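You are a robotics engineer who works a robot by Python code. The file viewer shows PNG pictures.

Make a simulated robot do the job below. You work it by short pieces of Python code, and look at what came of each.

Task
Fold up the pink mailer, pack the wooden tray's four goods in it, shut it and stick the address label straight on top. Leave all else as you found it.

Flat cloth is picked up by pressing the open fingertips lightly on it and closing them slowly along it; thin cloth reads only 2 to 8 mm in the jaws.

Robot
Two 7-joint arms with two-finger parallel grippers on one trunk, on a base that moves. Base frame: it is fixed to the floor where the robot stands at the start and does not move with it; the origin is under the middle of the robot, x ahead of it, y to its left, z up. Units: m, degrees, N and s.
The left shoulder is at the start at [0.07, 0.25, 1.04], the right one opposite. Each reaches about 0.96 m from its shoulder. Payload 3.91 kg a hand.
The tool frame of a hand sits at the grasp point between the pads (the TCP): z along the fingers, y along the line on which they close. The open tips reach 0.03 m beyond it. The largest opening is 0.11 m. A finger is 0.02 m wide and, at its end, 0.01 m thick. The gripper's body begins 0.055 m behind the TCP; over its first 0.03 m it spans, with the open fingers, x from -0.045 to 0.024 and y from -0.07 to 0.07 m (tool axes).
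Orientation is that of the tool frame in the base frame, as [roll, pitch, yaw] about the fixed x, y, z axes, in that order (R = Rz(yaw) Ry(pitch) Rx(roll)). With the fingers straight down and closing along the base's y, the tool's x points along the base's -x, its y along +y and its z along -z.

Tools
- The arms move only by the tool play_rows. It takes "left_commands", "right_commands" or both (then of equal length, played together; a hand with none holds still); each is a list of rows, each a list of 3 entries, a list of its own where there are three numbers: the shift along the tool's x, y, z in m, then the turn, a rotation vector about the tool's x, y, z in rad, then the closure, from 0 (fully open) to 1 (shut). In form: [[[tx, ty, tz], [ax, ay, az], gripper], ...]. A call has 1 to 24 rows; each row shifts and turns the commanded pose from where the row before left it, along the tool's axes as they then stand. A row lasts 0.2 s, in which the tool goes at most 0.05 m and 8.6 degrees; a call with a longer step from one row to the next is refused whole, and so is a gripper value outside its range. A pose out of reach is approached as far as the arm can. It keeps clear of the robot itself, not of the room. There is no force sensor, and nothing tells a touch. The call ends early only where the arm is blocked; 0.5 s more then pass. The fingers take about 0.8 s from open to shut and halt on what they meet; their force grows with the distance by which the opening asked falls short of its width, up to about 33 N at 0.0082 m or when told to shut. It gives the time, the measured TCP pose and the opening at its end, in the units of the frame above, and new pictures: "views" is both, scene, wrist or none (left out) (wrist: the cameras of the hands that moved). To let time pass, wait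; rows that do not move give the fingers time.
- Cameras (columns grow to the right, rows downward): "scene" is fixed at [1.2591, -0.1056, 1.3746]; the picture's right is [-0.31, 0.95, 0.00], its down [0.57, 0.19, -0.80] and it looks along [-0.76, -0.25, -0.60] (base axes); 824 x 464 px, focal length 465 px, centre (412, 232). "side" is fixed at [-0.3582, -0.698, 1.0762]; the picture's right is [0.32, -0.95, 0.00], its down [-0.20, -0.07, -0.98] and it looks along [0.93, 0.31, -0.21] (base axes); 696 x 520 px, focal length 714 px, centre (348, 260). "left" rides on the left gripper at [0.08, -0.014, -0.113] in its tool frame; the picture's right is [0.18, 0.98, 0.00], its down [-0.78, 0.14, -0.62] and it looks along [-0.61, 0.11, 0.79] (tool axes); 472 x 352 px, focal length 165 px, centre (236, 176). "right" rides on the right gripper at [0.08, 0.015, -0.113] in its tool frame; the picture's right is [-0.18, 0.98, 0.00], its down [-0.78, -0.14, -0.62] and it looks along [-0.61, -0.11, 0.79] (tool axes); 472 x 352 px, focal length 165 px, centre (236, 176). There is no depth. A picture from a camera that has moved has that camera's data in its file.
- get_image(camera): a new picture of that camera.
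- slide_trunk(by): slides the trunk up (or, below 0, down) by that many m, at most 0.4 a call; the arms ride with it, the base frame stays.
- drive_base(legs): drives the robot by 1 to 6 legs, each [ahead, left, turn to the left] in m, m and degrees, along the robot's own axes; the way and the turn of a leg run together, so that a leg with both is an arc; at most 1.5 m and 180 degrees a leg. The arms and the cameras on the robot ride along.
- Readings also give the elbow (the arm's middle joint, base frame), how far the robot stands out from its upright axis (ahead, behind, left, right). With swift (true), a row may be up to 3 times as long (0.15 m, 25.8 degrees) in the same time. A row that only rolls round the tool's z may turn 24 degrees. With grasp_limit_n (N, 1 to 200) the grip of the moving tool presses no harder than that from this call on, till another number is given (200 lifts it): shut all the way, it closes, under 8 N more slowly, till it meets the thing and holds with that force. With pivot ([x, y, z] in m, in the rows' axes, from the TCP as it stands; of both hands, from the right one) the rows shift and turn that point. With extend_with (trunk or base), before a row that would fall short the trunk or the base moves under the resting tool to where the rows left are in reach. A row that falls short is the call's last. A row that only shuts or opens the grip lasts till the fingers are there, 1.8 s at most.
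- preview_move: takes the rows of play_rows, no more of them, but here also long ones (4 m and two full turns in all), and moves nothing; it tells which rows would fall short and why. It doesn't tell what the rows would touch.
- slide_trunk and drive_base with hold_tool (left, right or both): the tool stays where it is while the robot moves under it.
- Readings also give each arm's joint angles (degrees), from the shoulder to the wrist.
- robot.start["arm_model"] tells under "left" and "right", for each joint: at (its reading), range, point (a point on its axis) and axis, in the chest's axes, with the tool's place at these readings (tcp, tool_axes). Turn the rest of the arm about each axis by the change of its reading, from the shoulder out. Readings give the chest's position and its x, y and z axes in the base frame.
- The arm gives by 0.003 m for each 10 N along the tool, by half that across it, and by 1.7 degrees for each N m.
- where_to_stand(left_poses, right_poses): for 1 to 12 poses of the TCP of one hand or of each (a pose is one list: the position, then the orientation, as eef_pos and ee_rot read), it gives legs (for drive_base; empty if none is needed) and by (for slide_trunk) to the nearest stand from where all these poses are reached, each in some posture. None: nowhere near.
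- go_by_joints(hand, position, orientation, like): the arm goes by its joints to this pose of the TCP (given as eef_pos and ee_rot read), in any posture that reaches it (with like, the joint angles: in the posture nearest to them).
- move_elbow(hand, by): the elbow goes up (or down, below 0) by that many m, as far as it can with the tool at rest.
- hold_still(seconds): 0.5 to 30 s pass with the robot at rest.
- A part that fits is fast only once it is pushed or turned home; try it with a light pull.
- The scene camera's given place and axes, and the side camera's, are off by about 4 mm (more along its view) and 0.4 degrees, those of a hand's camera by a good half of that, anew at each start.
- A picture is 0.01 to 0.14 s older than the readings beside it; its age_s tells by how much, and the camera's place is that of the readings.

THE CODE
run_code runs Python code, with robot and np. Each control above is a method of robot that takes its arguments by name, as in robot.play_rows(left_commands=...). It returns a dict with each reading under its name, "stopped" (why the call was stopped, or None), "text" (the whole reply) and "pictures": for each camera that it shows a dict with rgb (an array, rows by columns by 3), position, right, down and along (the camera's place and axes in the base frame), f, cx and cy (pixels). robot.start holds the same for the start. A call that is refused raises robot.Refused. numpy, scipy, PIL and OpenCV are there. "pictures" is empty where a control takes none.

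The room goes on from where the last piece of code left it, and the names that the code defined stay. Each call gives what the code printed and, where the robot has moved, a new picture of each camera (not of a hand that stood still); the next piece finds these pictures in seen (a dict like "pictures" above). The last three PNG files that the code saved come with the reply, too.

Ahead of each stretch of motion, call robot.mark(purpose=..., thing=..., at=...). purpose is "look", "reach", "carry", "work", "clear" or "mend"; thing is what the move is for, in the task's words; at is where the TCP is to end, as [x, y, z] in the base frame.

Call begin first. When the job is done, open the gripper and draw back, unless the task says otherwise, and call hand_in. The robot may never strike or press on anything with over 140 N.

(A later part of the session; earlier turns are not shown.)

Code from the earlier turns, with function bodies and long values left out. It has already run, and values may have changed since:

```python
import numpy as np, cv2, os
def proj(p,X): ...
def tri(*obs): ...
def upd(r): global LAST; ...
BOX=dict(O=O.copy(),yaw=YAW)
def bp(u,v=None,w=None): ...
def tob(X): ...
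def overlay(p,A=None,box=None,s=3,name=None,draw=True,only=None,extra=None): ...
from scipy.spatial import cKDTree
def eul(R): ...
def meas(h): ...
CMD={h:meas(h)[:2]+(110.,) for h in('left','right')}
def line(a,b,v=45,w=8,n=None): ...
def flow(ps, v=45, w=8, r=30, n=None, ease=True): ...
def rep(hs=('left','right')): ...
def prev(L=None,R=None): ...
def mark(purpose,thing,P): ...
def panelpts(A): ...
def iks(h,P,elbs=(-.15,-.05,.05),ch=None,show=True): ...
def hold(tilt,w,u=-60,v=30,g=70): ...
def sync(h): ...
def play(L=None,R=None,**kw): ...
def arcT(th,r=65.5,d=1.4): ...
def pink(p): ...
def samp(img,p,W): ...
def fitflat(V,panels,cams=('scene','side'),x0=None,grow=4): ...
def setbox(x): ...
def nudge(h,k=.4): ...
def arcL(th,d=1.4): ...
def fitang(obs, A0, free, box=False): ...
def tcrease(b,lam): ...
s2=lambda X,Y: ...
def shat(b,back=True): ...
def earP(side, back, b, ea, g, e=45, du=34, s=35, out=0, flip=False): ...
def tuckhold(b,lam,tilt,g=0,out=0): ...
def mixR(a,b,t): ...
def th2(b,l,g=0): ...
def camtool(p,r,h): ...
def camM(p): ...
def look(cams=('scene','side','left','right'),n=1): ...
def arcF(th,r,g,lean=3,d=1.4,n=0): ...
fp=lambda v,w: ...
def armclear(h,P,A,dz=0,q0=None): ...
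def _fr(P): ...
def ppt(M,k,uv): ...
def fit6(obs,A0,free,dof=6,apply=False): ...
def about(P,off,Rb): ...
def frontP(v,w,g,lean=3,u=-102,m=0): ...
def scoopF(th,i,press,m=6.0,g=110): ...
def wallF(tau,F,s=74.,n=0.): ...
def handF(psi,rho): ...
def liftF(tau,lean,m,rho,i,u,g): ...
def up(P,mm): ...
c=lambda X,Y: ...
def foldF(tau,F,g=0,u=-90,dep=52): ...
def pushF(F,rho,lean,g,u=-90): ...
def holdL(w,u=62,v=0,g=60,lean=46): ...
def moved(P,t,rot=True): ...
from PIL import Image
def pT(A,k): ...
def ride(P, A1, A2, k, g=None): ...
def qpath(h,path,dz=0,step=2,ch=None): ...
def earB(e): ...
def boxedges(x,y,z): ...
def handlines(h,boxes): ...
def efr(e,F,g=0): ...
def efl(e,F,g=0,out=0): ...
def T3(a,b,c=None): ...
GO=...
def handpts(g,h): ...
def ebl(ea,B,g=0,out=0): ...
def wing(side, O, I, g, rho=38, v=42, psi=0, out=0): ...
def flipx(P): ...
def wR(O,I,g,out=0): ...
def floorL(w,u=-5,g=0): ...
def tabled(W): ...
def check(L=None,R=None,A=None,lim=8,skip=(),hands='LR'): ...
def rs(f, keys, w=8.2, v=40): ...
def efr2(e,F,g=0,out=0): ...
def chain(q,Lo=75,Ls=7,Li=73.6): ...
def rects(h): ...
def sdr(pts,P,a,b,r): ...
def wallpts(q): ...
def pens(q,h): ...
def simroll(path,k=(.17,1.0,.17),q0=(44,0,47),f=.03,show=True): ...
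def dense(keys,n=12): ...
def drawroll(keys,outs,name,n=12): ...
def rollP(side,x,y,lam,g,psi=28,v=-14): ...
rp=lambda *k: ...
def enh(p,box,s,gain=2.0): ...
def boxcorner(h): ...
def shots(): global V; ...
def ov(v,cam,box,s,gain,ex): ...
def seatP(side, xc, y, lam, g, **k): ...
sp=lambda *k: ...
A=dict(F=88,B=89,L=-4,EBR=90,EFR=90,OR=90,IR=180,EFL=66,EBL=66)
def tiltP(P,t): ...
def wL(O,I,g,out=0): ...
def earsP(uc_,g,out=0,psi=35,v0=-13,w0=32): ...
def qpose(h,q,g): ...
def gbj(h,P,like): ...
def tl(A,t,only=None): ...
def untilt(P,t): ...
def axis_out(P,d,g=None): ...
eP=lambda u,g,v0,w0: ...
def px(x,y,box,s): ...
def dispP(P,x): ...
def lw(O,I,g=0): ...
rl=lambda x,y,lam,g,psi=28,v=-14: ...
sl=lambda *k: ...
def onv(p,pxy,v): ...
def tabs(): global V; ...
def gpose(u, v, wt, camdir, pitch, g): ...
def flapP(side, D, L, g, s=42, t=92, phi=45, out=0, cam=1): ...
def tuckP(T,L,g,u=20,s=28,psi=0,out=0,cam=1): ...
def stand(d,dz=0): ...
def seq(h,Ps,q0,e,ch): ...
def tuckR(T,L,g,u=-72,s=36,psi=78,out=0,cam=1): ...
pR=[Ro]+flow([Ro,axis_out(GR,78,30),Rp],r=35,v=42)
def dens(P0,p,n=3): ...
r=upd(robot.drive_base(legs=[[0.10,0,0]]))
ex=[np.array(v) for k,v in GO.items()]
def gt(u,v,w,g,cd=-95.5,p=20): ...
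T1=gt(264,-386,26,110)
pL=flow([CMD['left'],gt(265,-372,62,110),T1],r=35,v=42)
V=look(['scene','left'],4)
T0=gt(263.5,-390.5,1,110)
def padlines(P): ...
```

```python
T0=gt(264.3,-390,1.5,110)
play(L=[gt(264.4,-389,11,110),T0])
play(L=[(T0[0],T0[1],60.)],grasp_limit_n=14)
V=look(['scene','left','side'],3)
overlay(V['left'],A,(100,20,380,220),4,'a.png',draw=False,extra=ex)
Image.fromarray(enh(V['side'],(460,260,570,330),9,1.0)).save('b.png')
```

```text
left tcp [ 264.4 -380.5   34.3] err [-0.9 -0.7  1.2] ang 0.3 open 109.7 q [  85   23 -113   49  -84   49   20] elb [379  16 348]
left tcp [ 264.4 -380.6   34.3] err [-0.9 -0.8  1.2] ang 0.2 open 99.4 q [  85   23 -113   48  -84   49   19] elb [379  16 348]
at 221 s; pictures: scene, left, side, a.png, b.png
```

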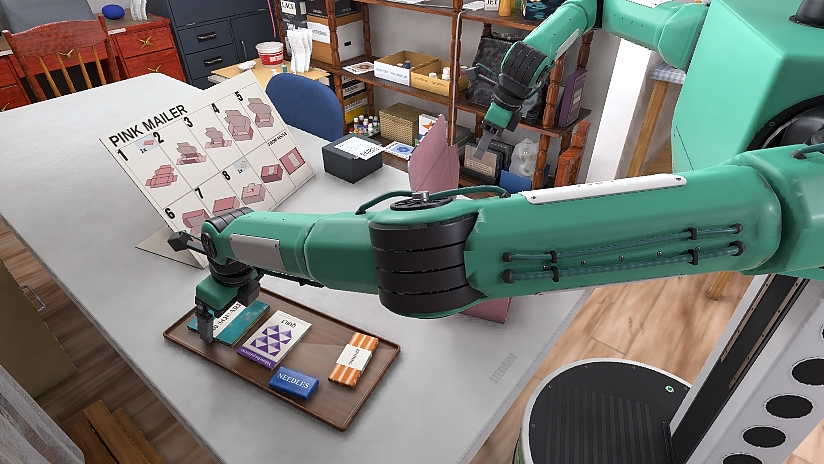

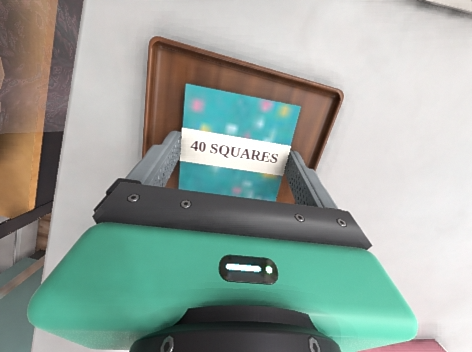

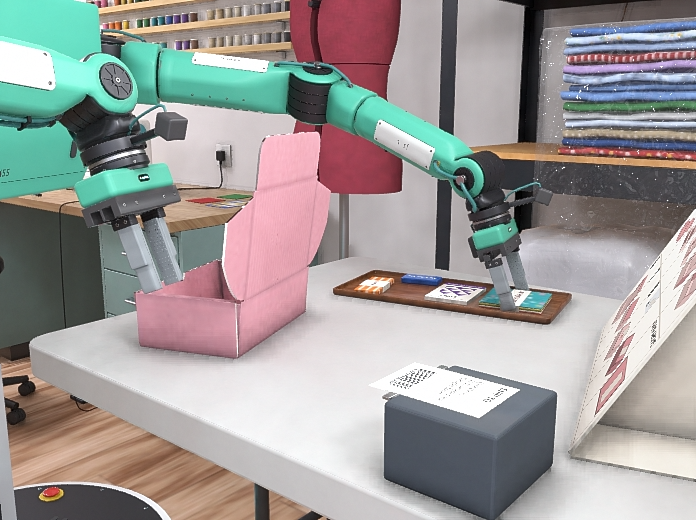

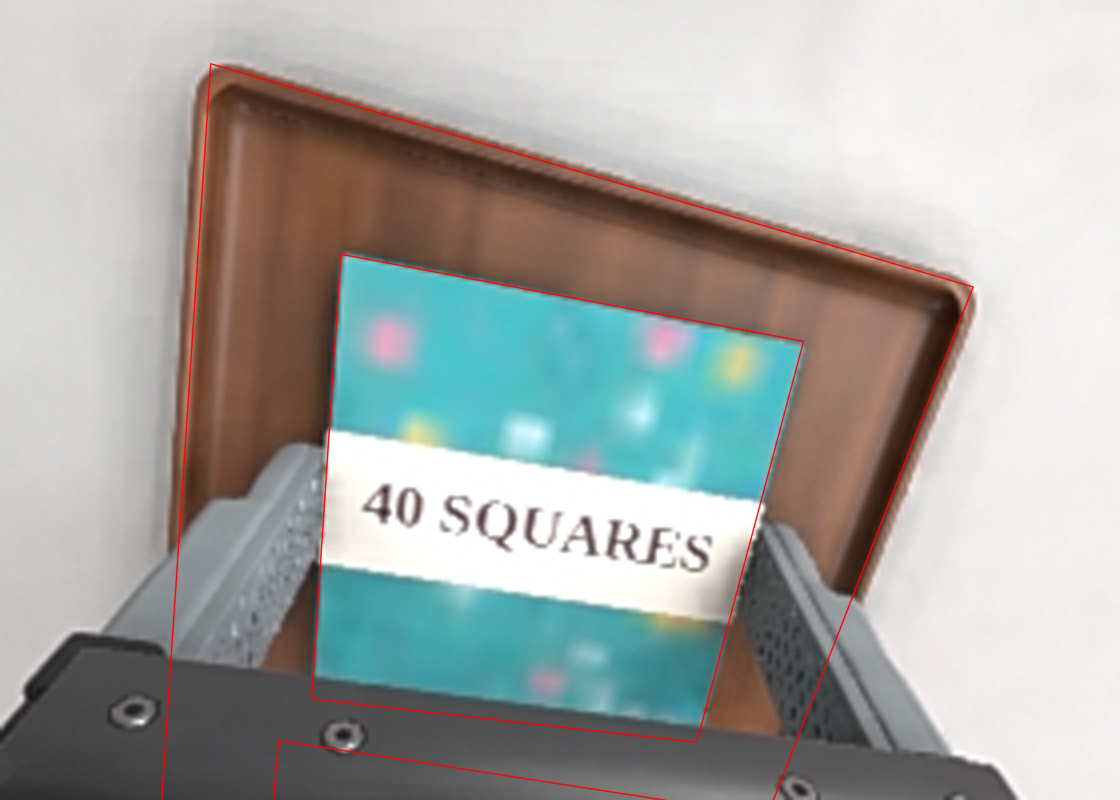

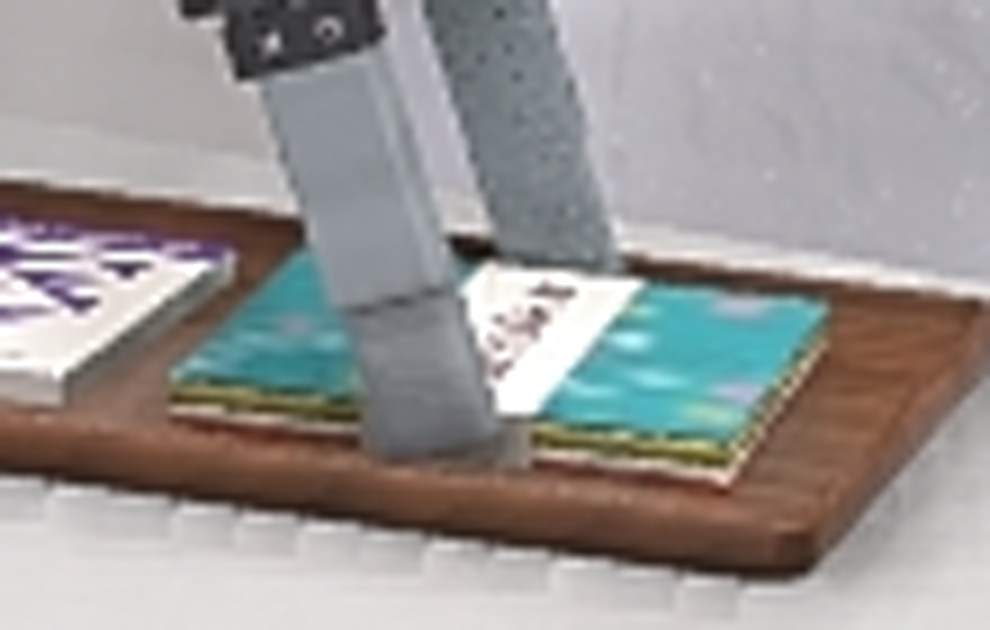

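```python
g=60
Tpl=gt(30,-9,1.0,g,-90)
pL=flow([CMD['left'],gt(265,-385,40,g),gt(275,-200,85,g,-94),gt(272,5,104,g,-92),gt(110,5,104,g,-90),gt(30,-4,100,g,-90),gt(30,-6,72,g,-90)],r=70,v=42)
print(len(pL))
def objpts(P,G0,corners,th):
    # corners (base frame, top face) of a thing gripped at pose G0, when the hand is at P
    Q=P[1]@G0[1].T;c=np.array(corners);lo=c-[0,0,th/1000]
    pts=np.vstack([a+(b-a)*t for cc in(c,lo) for a,b in zip(cc,np.roll(cc,1,0)) for t in np.linspace(0,1,25)])
    return (pts-G0[0])@Q.T+P[0]
def objcheck(path,G0,corners,th):
    T={k:cKDTree(v) for k,v in panelpts(A).items()};best={}
    for i,P in enumerate(path):
        o=tob(objpts(P,G0,corners,th))
        for k,t in T.items():
            d=t.query(o)[0].min()
            if d<best.get(k,(1e9,))[0]: best[k]=(round(float(d),1),i)
    print('obj:',{k:v for k,v in best.items() if v[0]<30})
A.update(B=86.8,F=86.8,L=-4.5)
D=dens(CMD['left'],pL+line(pL[-1],Tpl),2)
check(L=D,A=A,lim=25,hands='L');objcheck(D,T0,GO['teal'],11)
prev(L=pL+line(pL[-1],Tpl))
```

```text
17
clear: {'L-R': (180.9, 33), 'L.f+/table': (3.5, 37), 'L.f-/table': (3.5, 37), 'L.f+/base': (2.2, 37), 'L.f-/base': (2.3, 37), 'L.box/F': (14.5, 37), 'L.body/IL': (24.9, 37)}
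obj: {'base': (1.0, 37), 'B': (15.2, 37), 'L': (22.6, 33), 'EFL': (27.5, 30), 'EBL': (27.9, 30), 'OL': (28.3, 30), 'IL': (25.2, 30)}
preview: every row is in reach
at 221 s; pictures: scene, side
```

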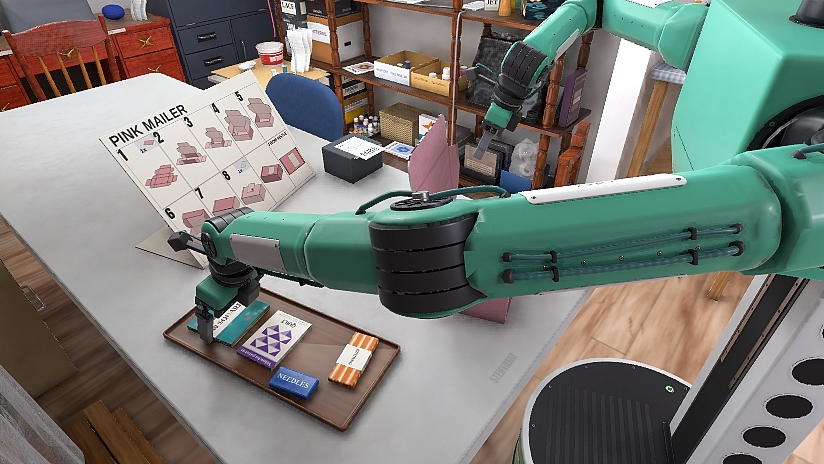

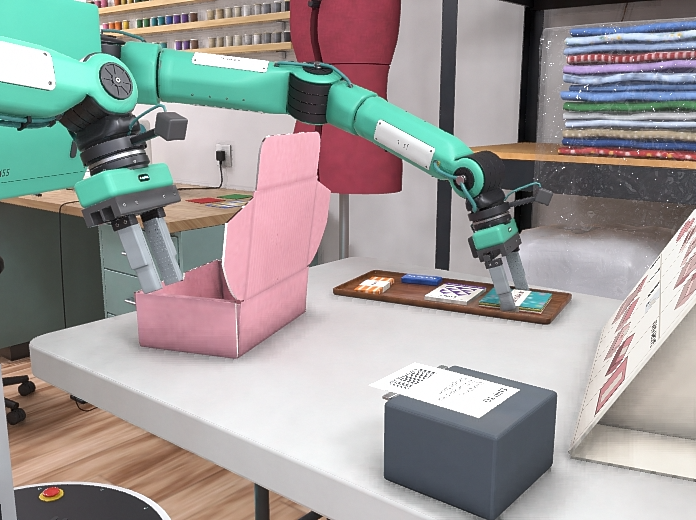

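```python
mark('carry','pack of fabric squares into the pink mailer',Tpl)
play(L=pL)
V=look(['scene','left','right'],3)
overlay(V['left'],A,(60,0,420,230),3,'a.png',only=['base','F','B','OL','OR','IR','IL'],extra=[(np.array(GO['teal'])-T0[0])@(CMD['left'][1]@T0[1].T).T+CMD['left'][0]])
```

```text
left tcp [ 29.8   4.  103.8] err [-0.2 -0.3  0.2] ang 0.3 open 99.4 q [  95   22 -114  127 -120   75  109] elb [371  15 416]
at 225 s; pictures: scene, left, side, a.png
```

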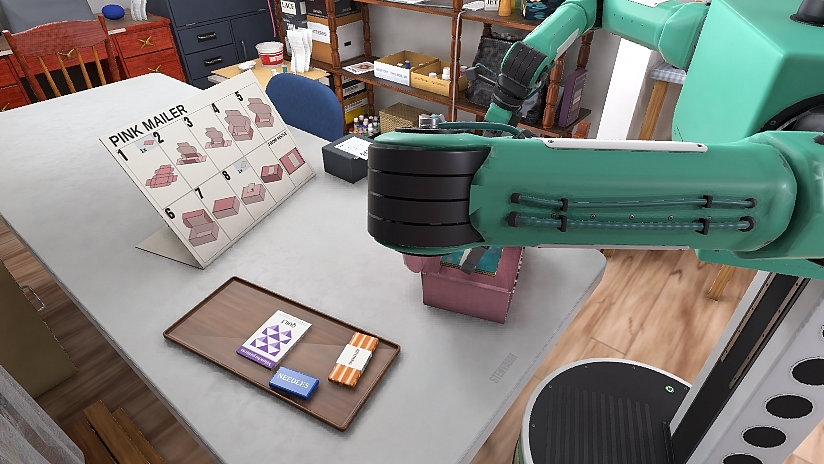

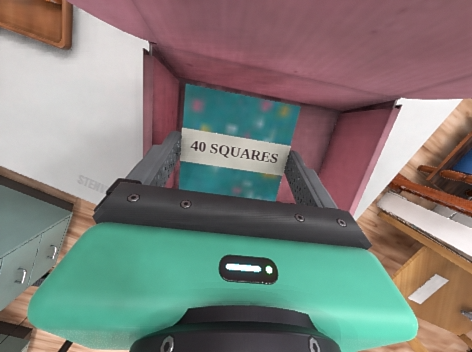

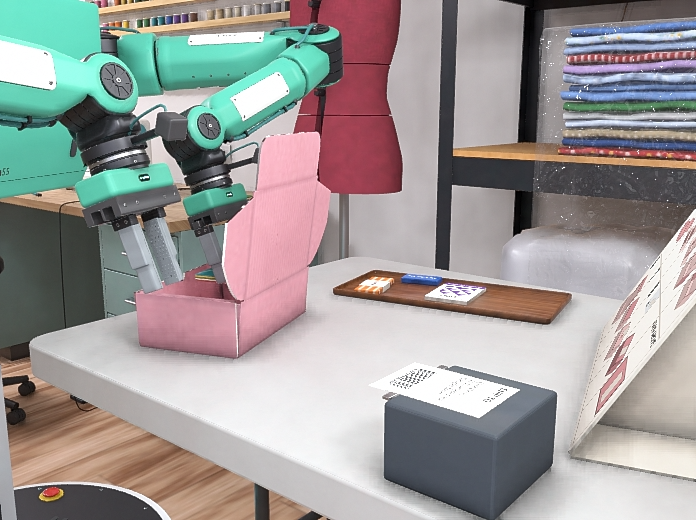

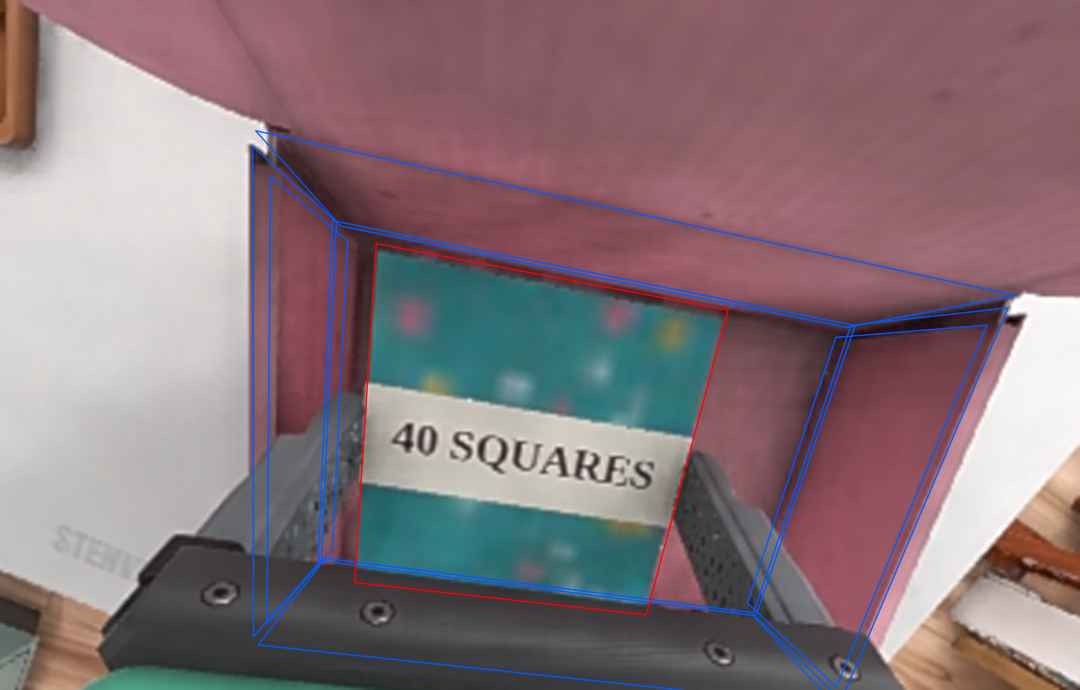

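```python
BOX['O']=bp(-2,0,0)
Tpl=gt(30,-9,1.2,60,-90)
play(L=[gt(30,-8,42,60,-90),gt(30,-9,13,60,-90),Tpl])
mark('clear','pack of fabric squares',up(Tpl,100))
play(L=[(Tpl[0],Tpl[1],110.)])
def centre(k): return np.mean([tob(np.array(p)) for p in GO[k]],0)
def yawof(k):
    c=np.array([tob(np.array(p)) for p in GO[k]]);d=(c[3]-c[0])+(c[2]-c[1]);e=(c[0]-c[1])+(c[3]-c[2]);return np.degrees(np.arctan2(d[1],d[0])),np.degrees(np.arctan2(e[1],e[0]))-90
for k in GO: print(k,np.round(centre(k),1),np.round(yawof(k),1))
cb=centre('book')
B1=gpose(cb[0],cb[1]+3,30,171.3,0,90)
pL=flow([CMD['left'],gt(30,-4,100,106,-90),gpose(150,8,106,-112,15,100),gpose(280,0,108,-140,8,94),gpose(284,-170,95,-176,2,90),gpose(cb[0],cb[1]+8,55,171.3,0,90),B1],r=55,v=45,w=8.3)
print(len(pL))
check(L=dens(CMD['left'],pL,2),A=A,lim=25,hands='L');prev(L=pL);qpath('left',pL,step=3)
```

```text
left tcp [29.4  2.5 31.9] err [-0.6  1.2 -0.9] ang 0.1 open 99.4 q [  89   20 -119  122 -129   72  111] elb [360   7 368]
left tcp [29.5  2.  31.8] err [-0.5  0.7 -1. ] ang 0.1 open 109.8 q [  89   20 -119  122 -128   72  111] elb [360   7 368]
teal [ 265.4 -390.4   11.6] [-4.9 -5.4]
book [ 282.  -286.9    8.5] [-8.3 -7.6]
needles [ 350.5 -209.7   12.2] [-3.6 -2.9]
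orange [ 278.6 -140.9   11. ] [-0.2  1.4]
tray [ 283.7 -277.     7.7] [-8.8 -9.1]
17
clear: {'L-R': (172.4, 3), 'L.f+/table': (14.4, 0), 'L.f+/base': (13.2, 0), 'L.f-/table': (14.4, 0), 'L.f-/base': (13.2, 0), 'L.f-/EFL': (14.5, 0), 'L.f-/EBL': (14.5, 0), 'L.f-/OL': (12.6, 4), 'L.f-/IL': (9.3, 4), 'L.box/F': (18.4, 0)}
preview: every row is in reach
0 [  89   21 -115  123 -126   75  109] err 0.0 [370  11 367]
3 [  88   39 -101  133 -117   80   82] err 0.0 [478  74 368]
6 [  86   61  -97  132 -105   74   35] err 0.0 [575 189 368]
9 [ 86  64 -95 119 -96  77  -6] err 0.0 [584 206 368]
12 [ 87  50 -96  96 -91  80 -39] err 0.0 [530 125 368]
15 [  88   32 -106   65  -84   74  -69] err 0.0 [438  45 368]
16 [  88   30 -110   61  -81   71  -71] err 0.0 [425  37 368]
at 227 s; pictures: scene, left, side
```

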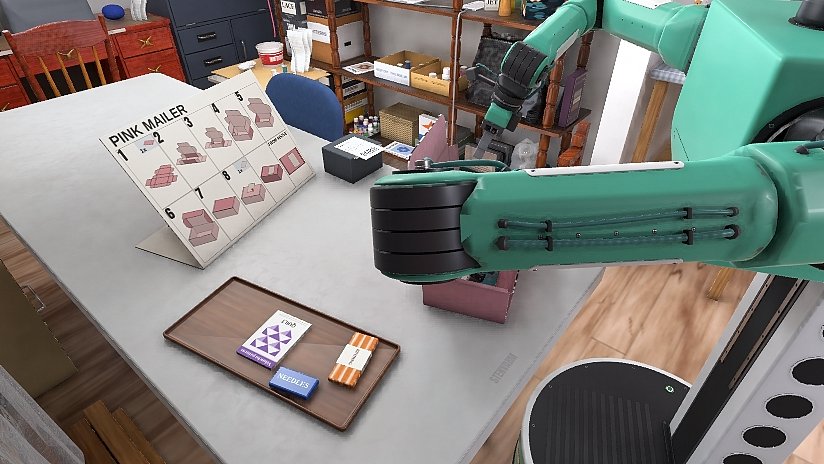

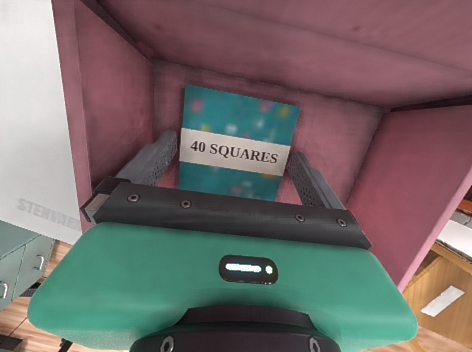

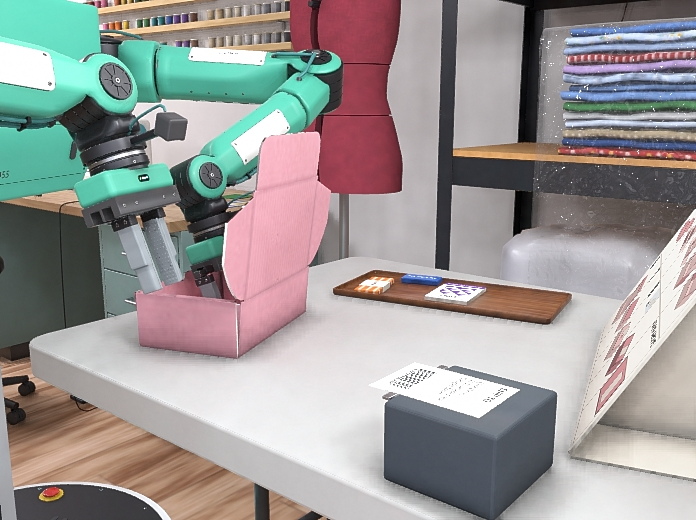

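```python
B1=gpose(cb[0],cb[1]+1,24,172,0,90)
pL=flow([CMD['left'],gt(28,-4,120,108,-90),gpose(150,8,112,-112,15,100),gpose(280,0,108,-140,8,94),gpose(284,-170,95,-176,2,90),gpose(cb[0],cb[1]+6,52,172,0,90),B1],r=48,v=45,w=8.3)
check(L=dens(CMD['left'],pL,3),A=A,lim=20,hands='L')
B0=gpose(cb[0],cb[1],1.0,172,0,90)
mark('reach','booklet on the wooden tray',B0)
play(L=pL)
V=look(['scene','left'],4)
overlay(V['left'],A,(100,20,380,220),4,'a.png',draw=False,extra=ex+padlines(B0)+padlines(meas('left')))
```

```text
clear: {'L-R': (167.9, 5), 'L.f+/table': (11.1, 0), 'L.f+/base': (9.9, 0), 'L.f-/table': (11.1, 0), 'L.f-/base': (9.9, 0), 'L.f-/EFL': (14.7, 0), 'L.f-/EBL': (14.7, 0), 'L.f-/OL': (17.7, 0), 'L.f-/IL': (10.7, 0), 'L.box/F': (16.9, 0)}
left tcp [ 283.5 -285.8   54. ] err [1.5 0.1 0. ] ang 0.1 open 90.0 q [  91   29 -117   61  -76   67  -71] elb [417  36 380]
at 231 s; pictures: scene, left, side, a.png
```

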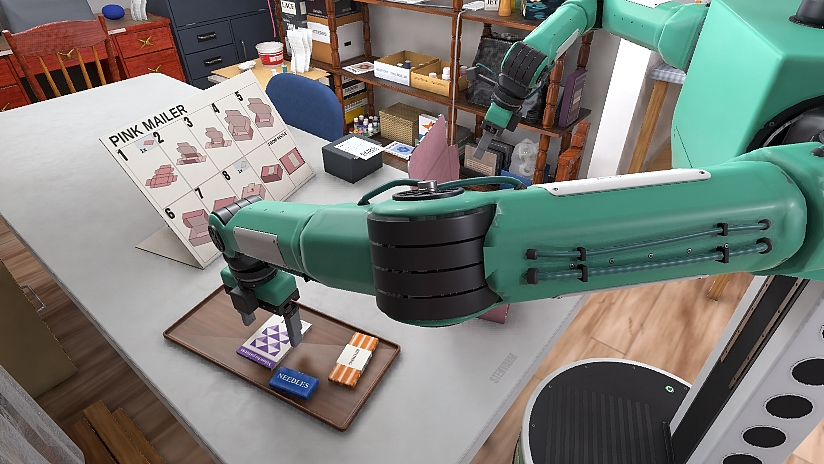

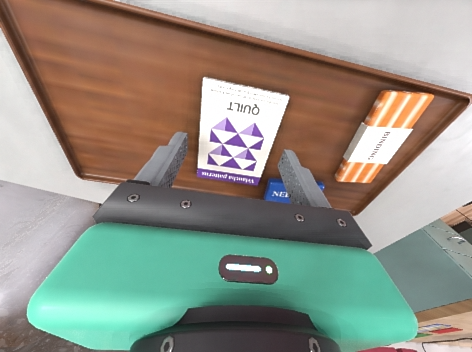

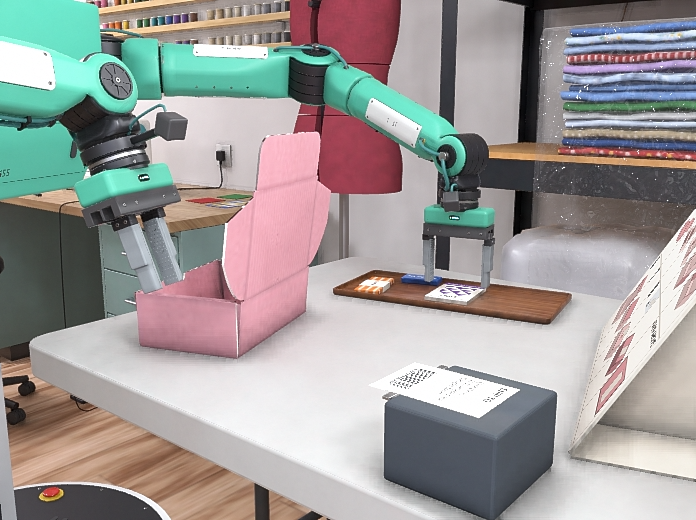

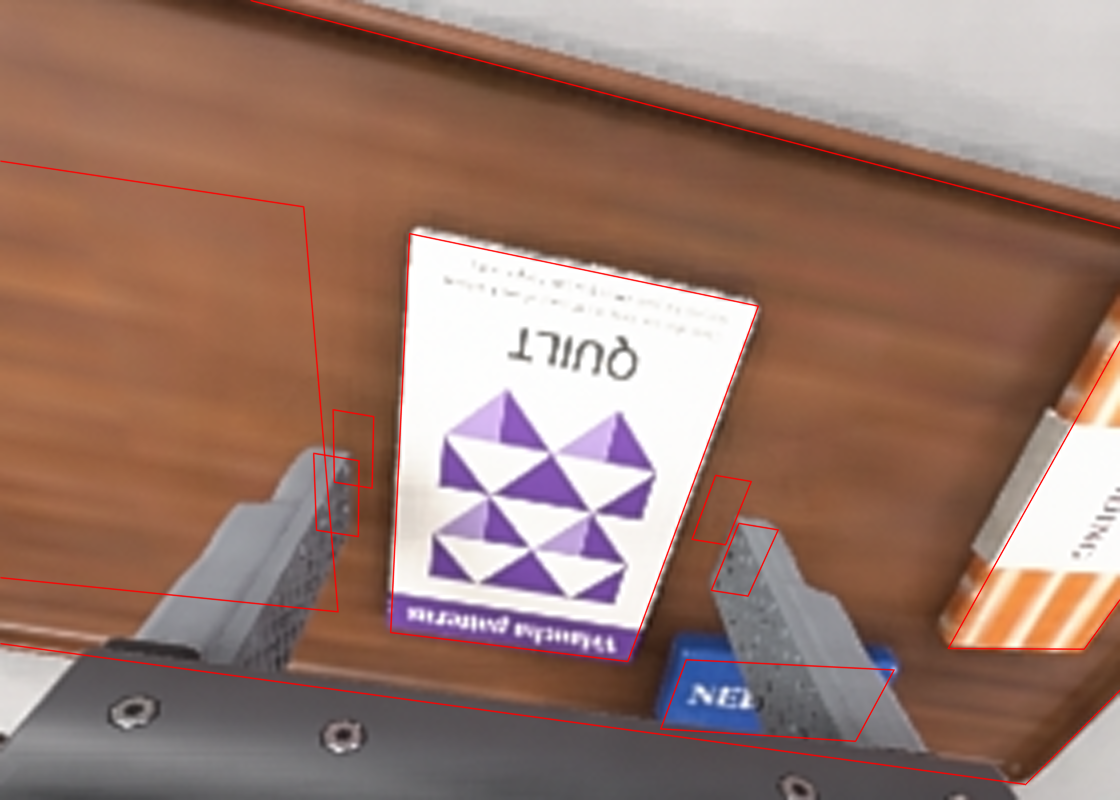

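```python
B0=gpose(cb[0],cb[1],1.2,172,0,88)
play(L=[gpose(cb[0],cb[1],9,172,0,88),B0])
play(L=[(B0[0],B0[1],40.)])
g=40
Bpl=gpose(31,-8,12.8,180,0,g)
pL=flow([CMD['left'],gpose(cb[0],cb[1]+4,42,172,0,g),gpose(280,-150,92,175,0,g),gpose(268,8,106,178,0,g),gpose(110,6,106,180,0,g),gpose(31,-2,104,180,0,g),gpose(31,-5,70,180,0,g)],r=70,v=42)
D=[(P[0],P[1],75.) for P in dens(CMD['left'],pL+line(pL[-1],Bpl),2)]
check(L=D,A=A,lim=25,hands='L');objcheck(D,B0,GO['book'],8)
```

```text
left tcp [ 282.1 -286.4   32.1] err [0.1 0.5 0.9] ang 0.1 open 88.1 q [  89   28 -116   59  -76   66  -72] elb [416  29 370]
left tcp [ 281.8 -286.6   32.1] err [-0.2  0.3  0.9] ang 0.1 open 74.2 q [  88   28 -116   59  -76   66  -72] elb [416  29 370]
clear: {'L-R': (133.2, 29), 'L.f+/table': (13.9, 0), 'L.f-/table': (13.9, 0), 'L.f-/B': (18.2, 33), 'L.f-/L': (20.0, 33), 'L.body/L': (19.2, 33), 'L.f+/base': (14.0, 33), 'L.f-/base': (14.0, 33)}
obj: {'base': (12.8, 33), 'EFL': (27.6, 26), 'EBL': (27.5, 26), 'OL': (28.0, 26), 'IL': (25.1, 33)}
at 234 s; pictures: scene, left, side
```

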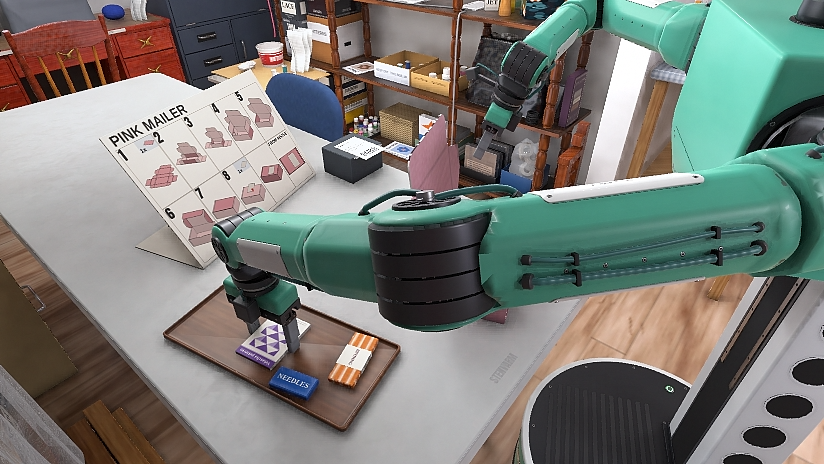

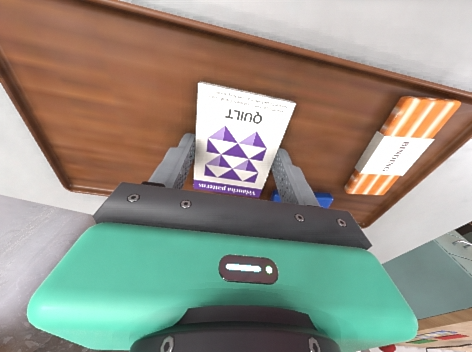

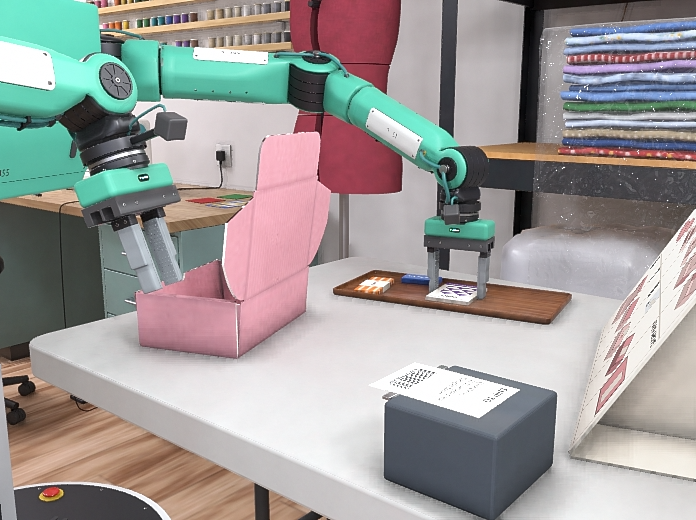

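```python
mark('carry','booklet into the pink mailer',Bpl)
pL=flow([CMD['left'],gpose(cb[0],cb[1]+4,42,172,0,g),gpose(280,-150,92,175,0,g),gpose(268,8,106,178,0,g),gpose(110,6,106,180,0,g),gpose(31,-2,104,180,0,g),gpose(31,-8,22,180,0,g)],r=70,v=42)+[Bpl]
play(L=pL)
V=look(['scene','left','right'],3)
overlay(V['left'],A,(60,0,420,230),3,'a.png',only=['base','F','B','OL','OR','IR','IL'],extra=[(np.array(GO['book'])-B0[0])@(CMD['left'][1]@B0[1].T).T+CMD['left'][0]])
Image.fromarray(enh(V['right'],(0,130,200,270),5,1.3)).save('b.png')
```

```text
left tcp [31.6 -7.5 41.6] err [ 0.6  0.5 -1.2] ang 0.1 open 40.0 q [  95   19 -120  113  -97   61    2] elb [357   7 410]
at 237 s; pictures: scene, left, side, a.png, b.png
```

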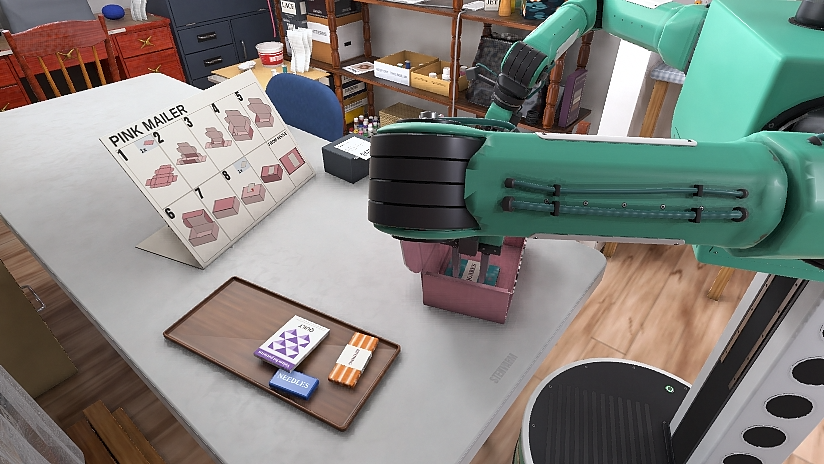

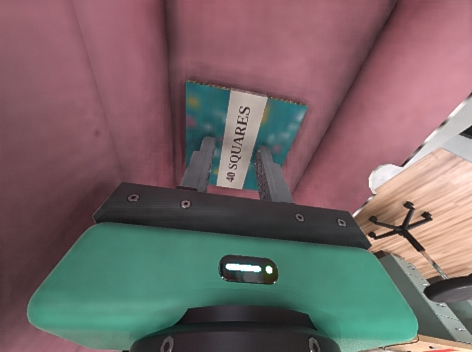

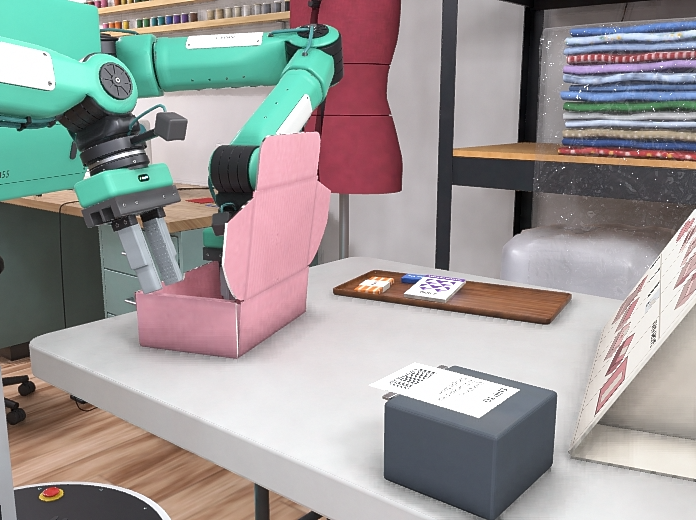

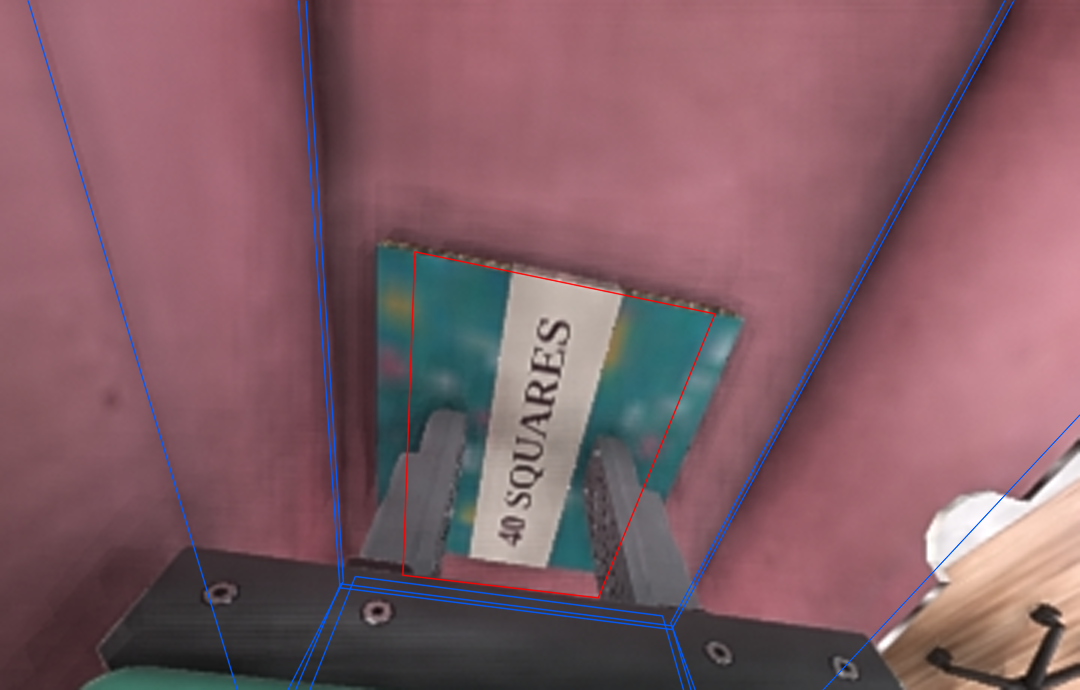

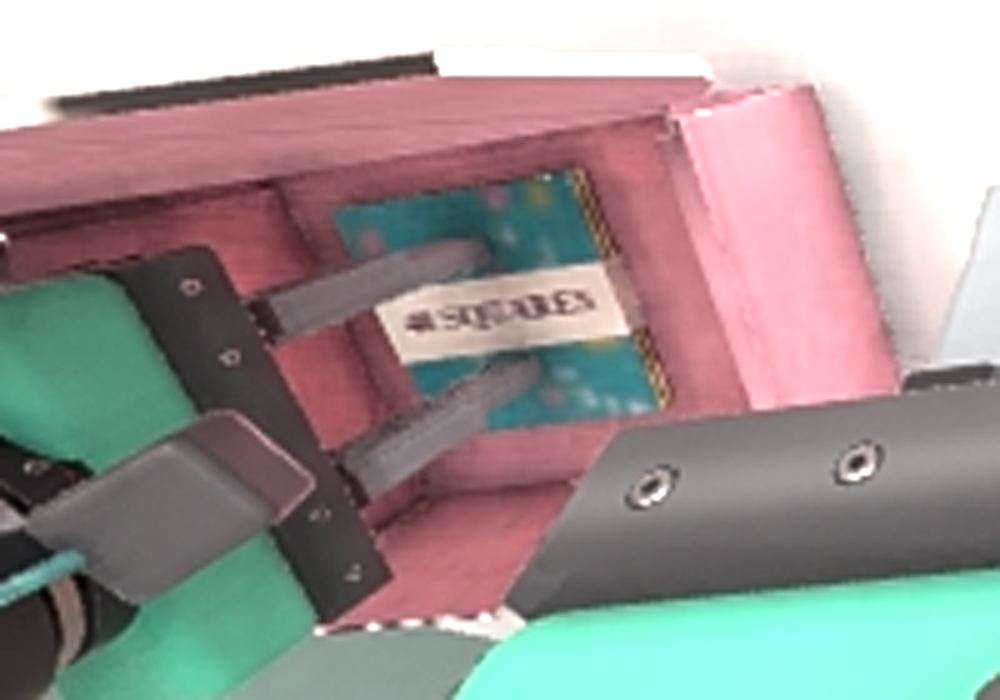

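```python
V=look(['scene','side','left','right'],6)
Image.fromarray(enh(V['scene'],(235,300,395,415),7,1.0)).save('a.png')
Image.fromarray(enh(V['side'],(345,262,485,312),8,1.0)).save('b.png')
Image.fromarray(enh(V['side'],(110,220,200,310),9,1.1)).save('c.png')
```

```text
at 237 s; pictures: a.png, b.png, c.png
```

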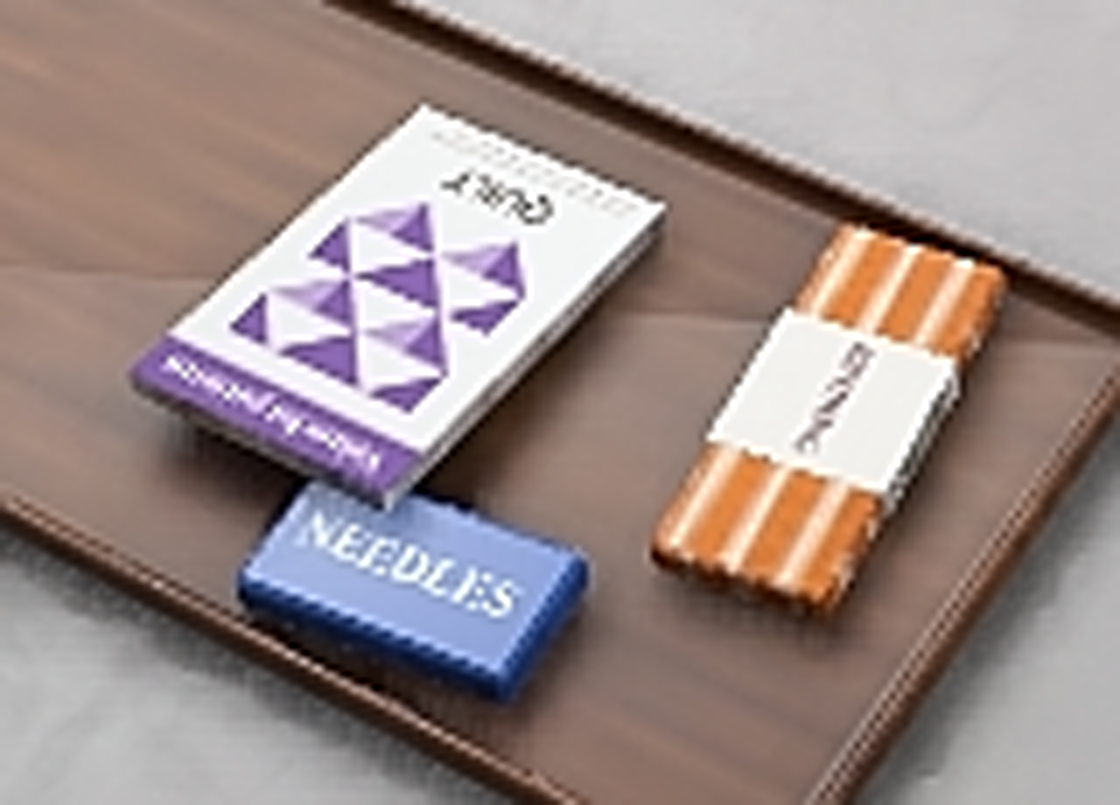

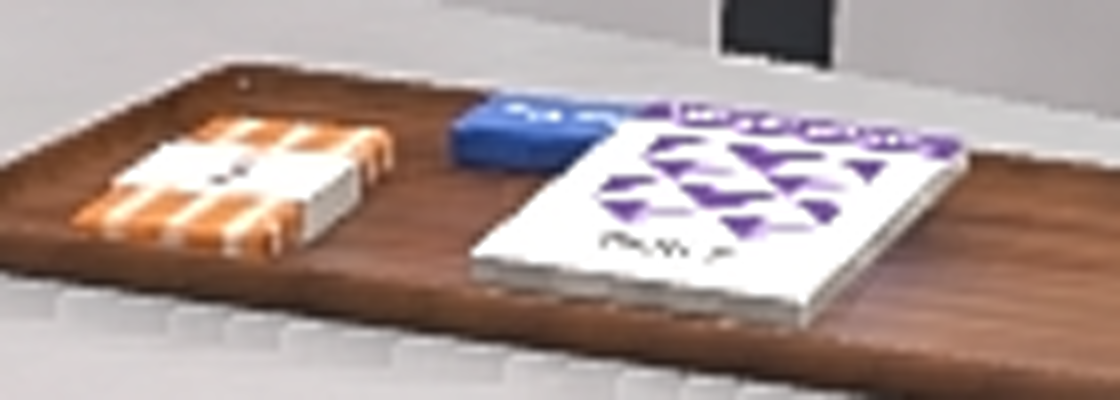

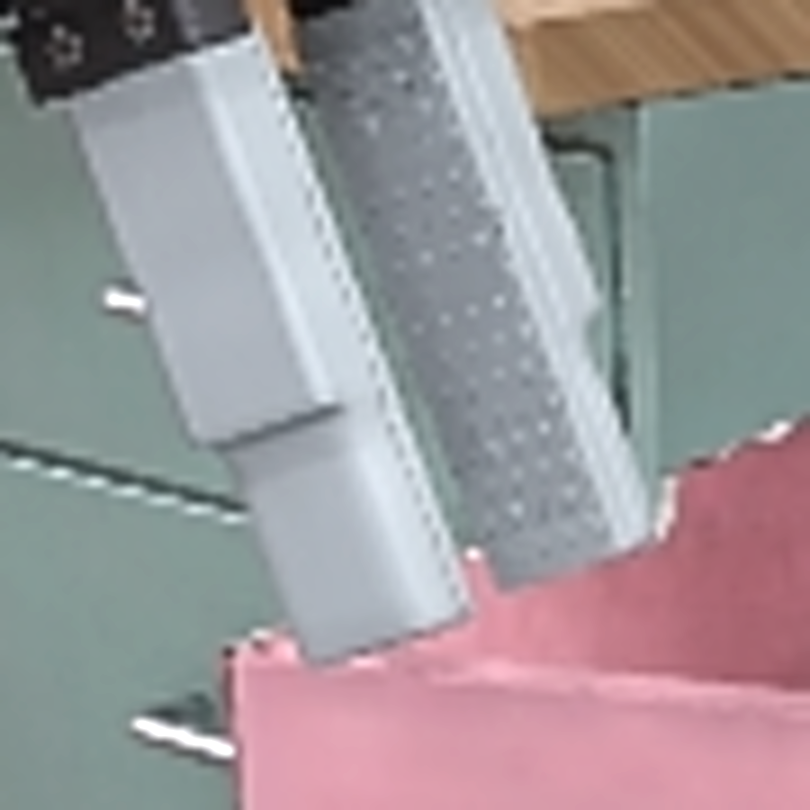

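```python
S_=lambda x,y: px(x,y,(235,300),7);D_=lambda x,y: px(x,y,(345,262),8)
BK=[]
for a,b in [((668,203),(468,257)),((424,103),(806,305)),((130,375),(970,143)),((388,497),(650,102))]:
    X,res=tri((V['scene'],S_(*a)),(V['side'],D_(*b)));BK.append(X);print(np.round(tob(X),1),res)
BK=np.array(BK);print(np.round([np.linalg.norm(BK[i]-BK[i-1])*1000 for i in range(4)],1))
# bottom corners seen by the side camera, taken straight under the top ones
def under(p,X,pxy):
    zs=np.linspace(-15,5,201);e=[abs(proj(p,X+[0,0,z/1000])[1]-pxy[1]) for z in zs];return zs[int(np.argmin(e))]
print('thick',under(V['side'],BK[0],D_(468,283))-under(V['side'],BK[0],D_(468,257)),under(V['side'],BK[1],D_(806,330))-under(V['side'],BK[1],D_(806,305)))
nd=np.array(GO['needles']);print('needles',under(V['side'],nd[0],D_(450,163)),under(V['side'],nd[0],D_(450,122)),np.round(tob(nd[0]),1))
og=np.array(GO['orange']);print('orange',under(V['side'],og[2],D_(392,180)),under(V['side'],og[2],D_(392,135)),np.round(tob(og[2]),1))
overlay(V['scene'],A,(235,300,395,415),7,'a.png',draw=False,extra=[BK,nd,og,np.array(GO['tray'])])
```

```text
[ 235.3 -205.6    8.4] [array([0.3, 0.1]), array([ 0.3, -0.1])]
[ 224.7 -280.7    7.7] [array([0.3, 0.1]), array([ 0.3, -0.1])]
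[ 329.6 -295.2   18.8] [array([-0., -0.]), array([-0.,  0.])]
[ 340.6 -220.    19.7] [array([0.2, 0. ]), array([ 0.1, -0. ])]
[106.8  75.9 106.5  76. ]
thick -5.800000000000001 -5.4
needles -9.3 0.5 [ 335.8 -176.1   11.9]
orange -11.6 -0.8999999999999986 [ 327.2 -162.2   11.1]
at 237 s; pictures: a.png
```

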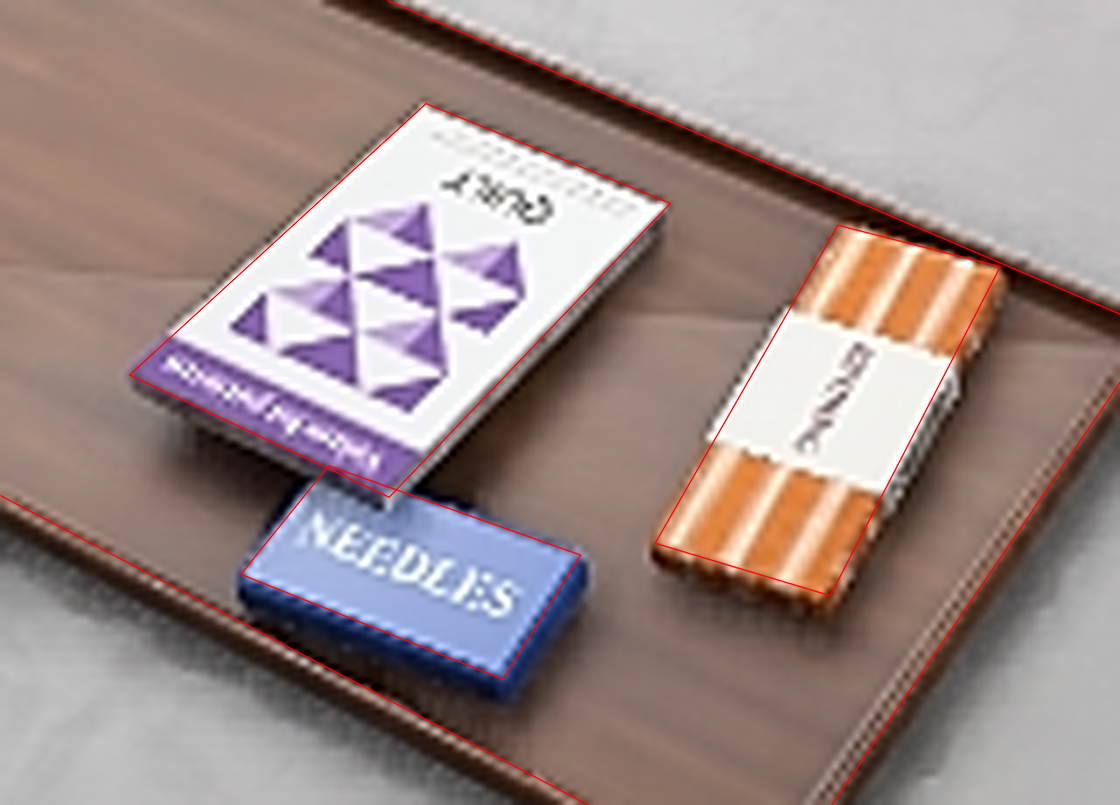

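```python
m=meas('left')
tips=padlines(m)
TE_=[bp(30+a,-9+b,10.5) for a,b in[(-50,-50),(50,-50),(50,50),(-50,50)]]
overlay(V['right'],A,(55,155,145,225),12,'a.png',draw=False,extra=tips+[TE_])
overlay(V['scene'],A,(435,240,510,300),14,'b.png',draw=False,extra=tips+[TE_])
overlay(V['left'],A,(170,70,320,200),7,'c.png',draw=False,extra=tips+[TE_])
```

```text
at 237 s; pictures: a.png, b.png, c.png
```

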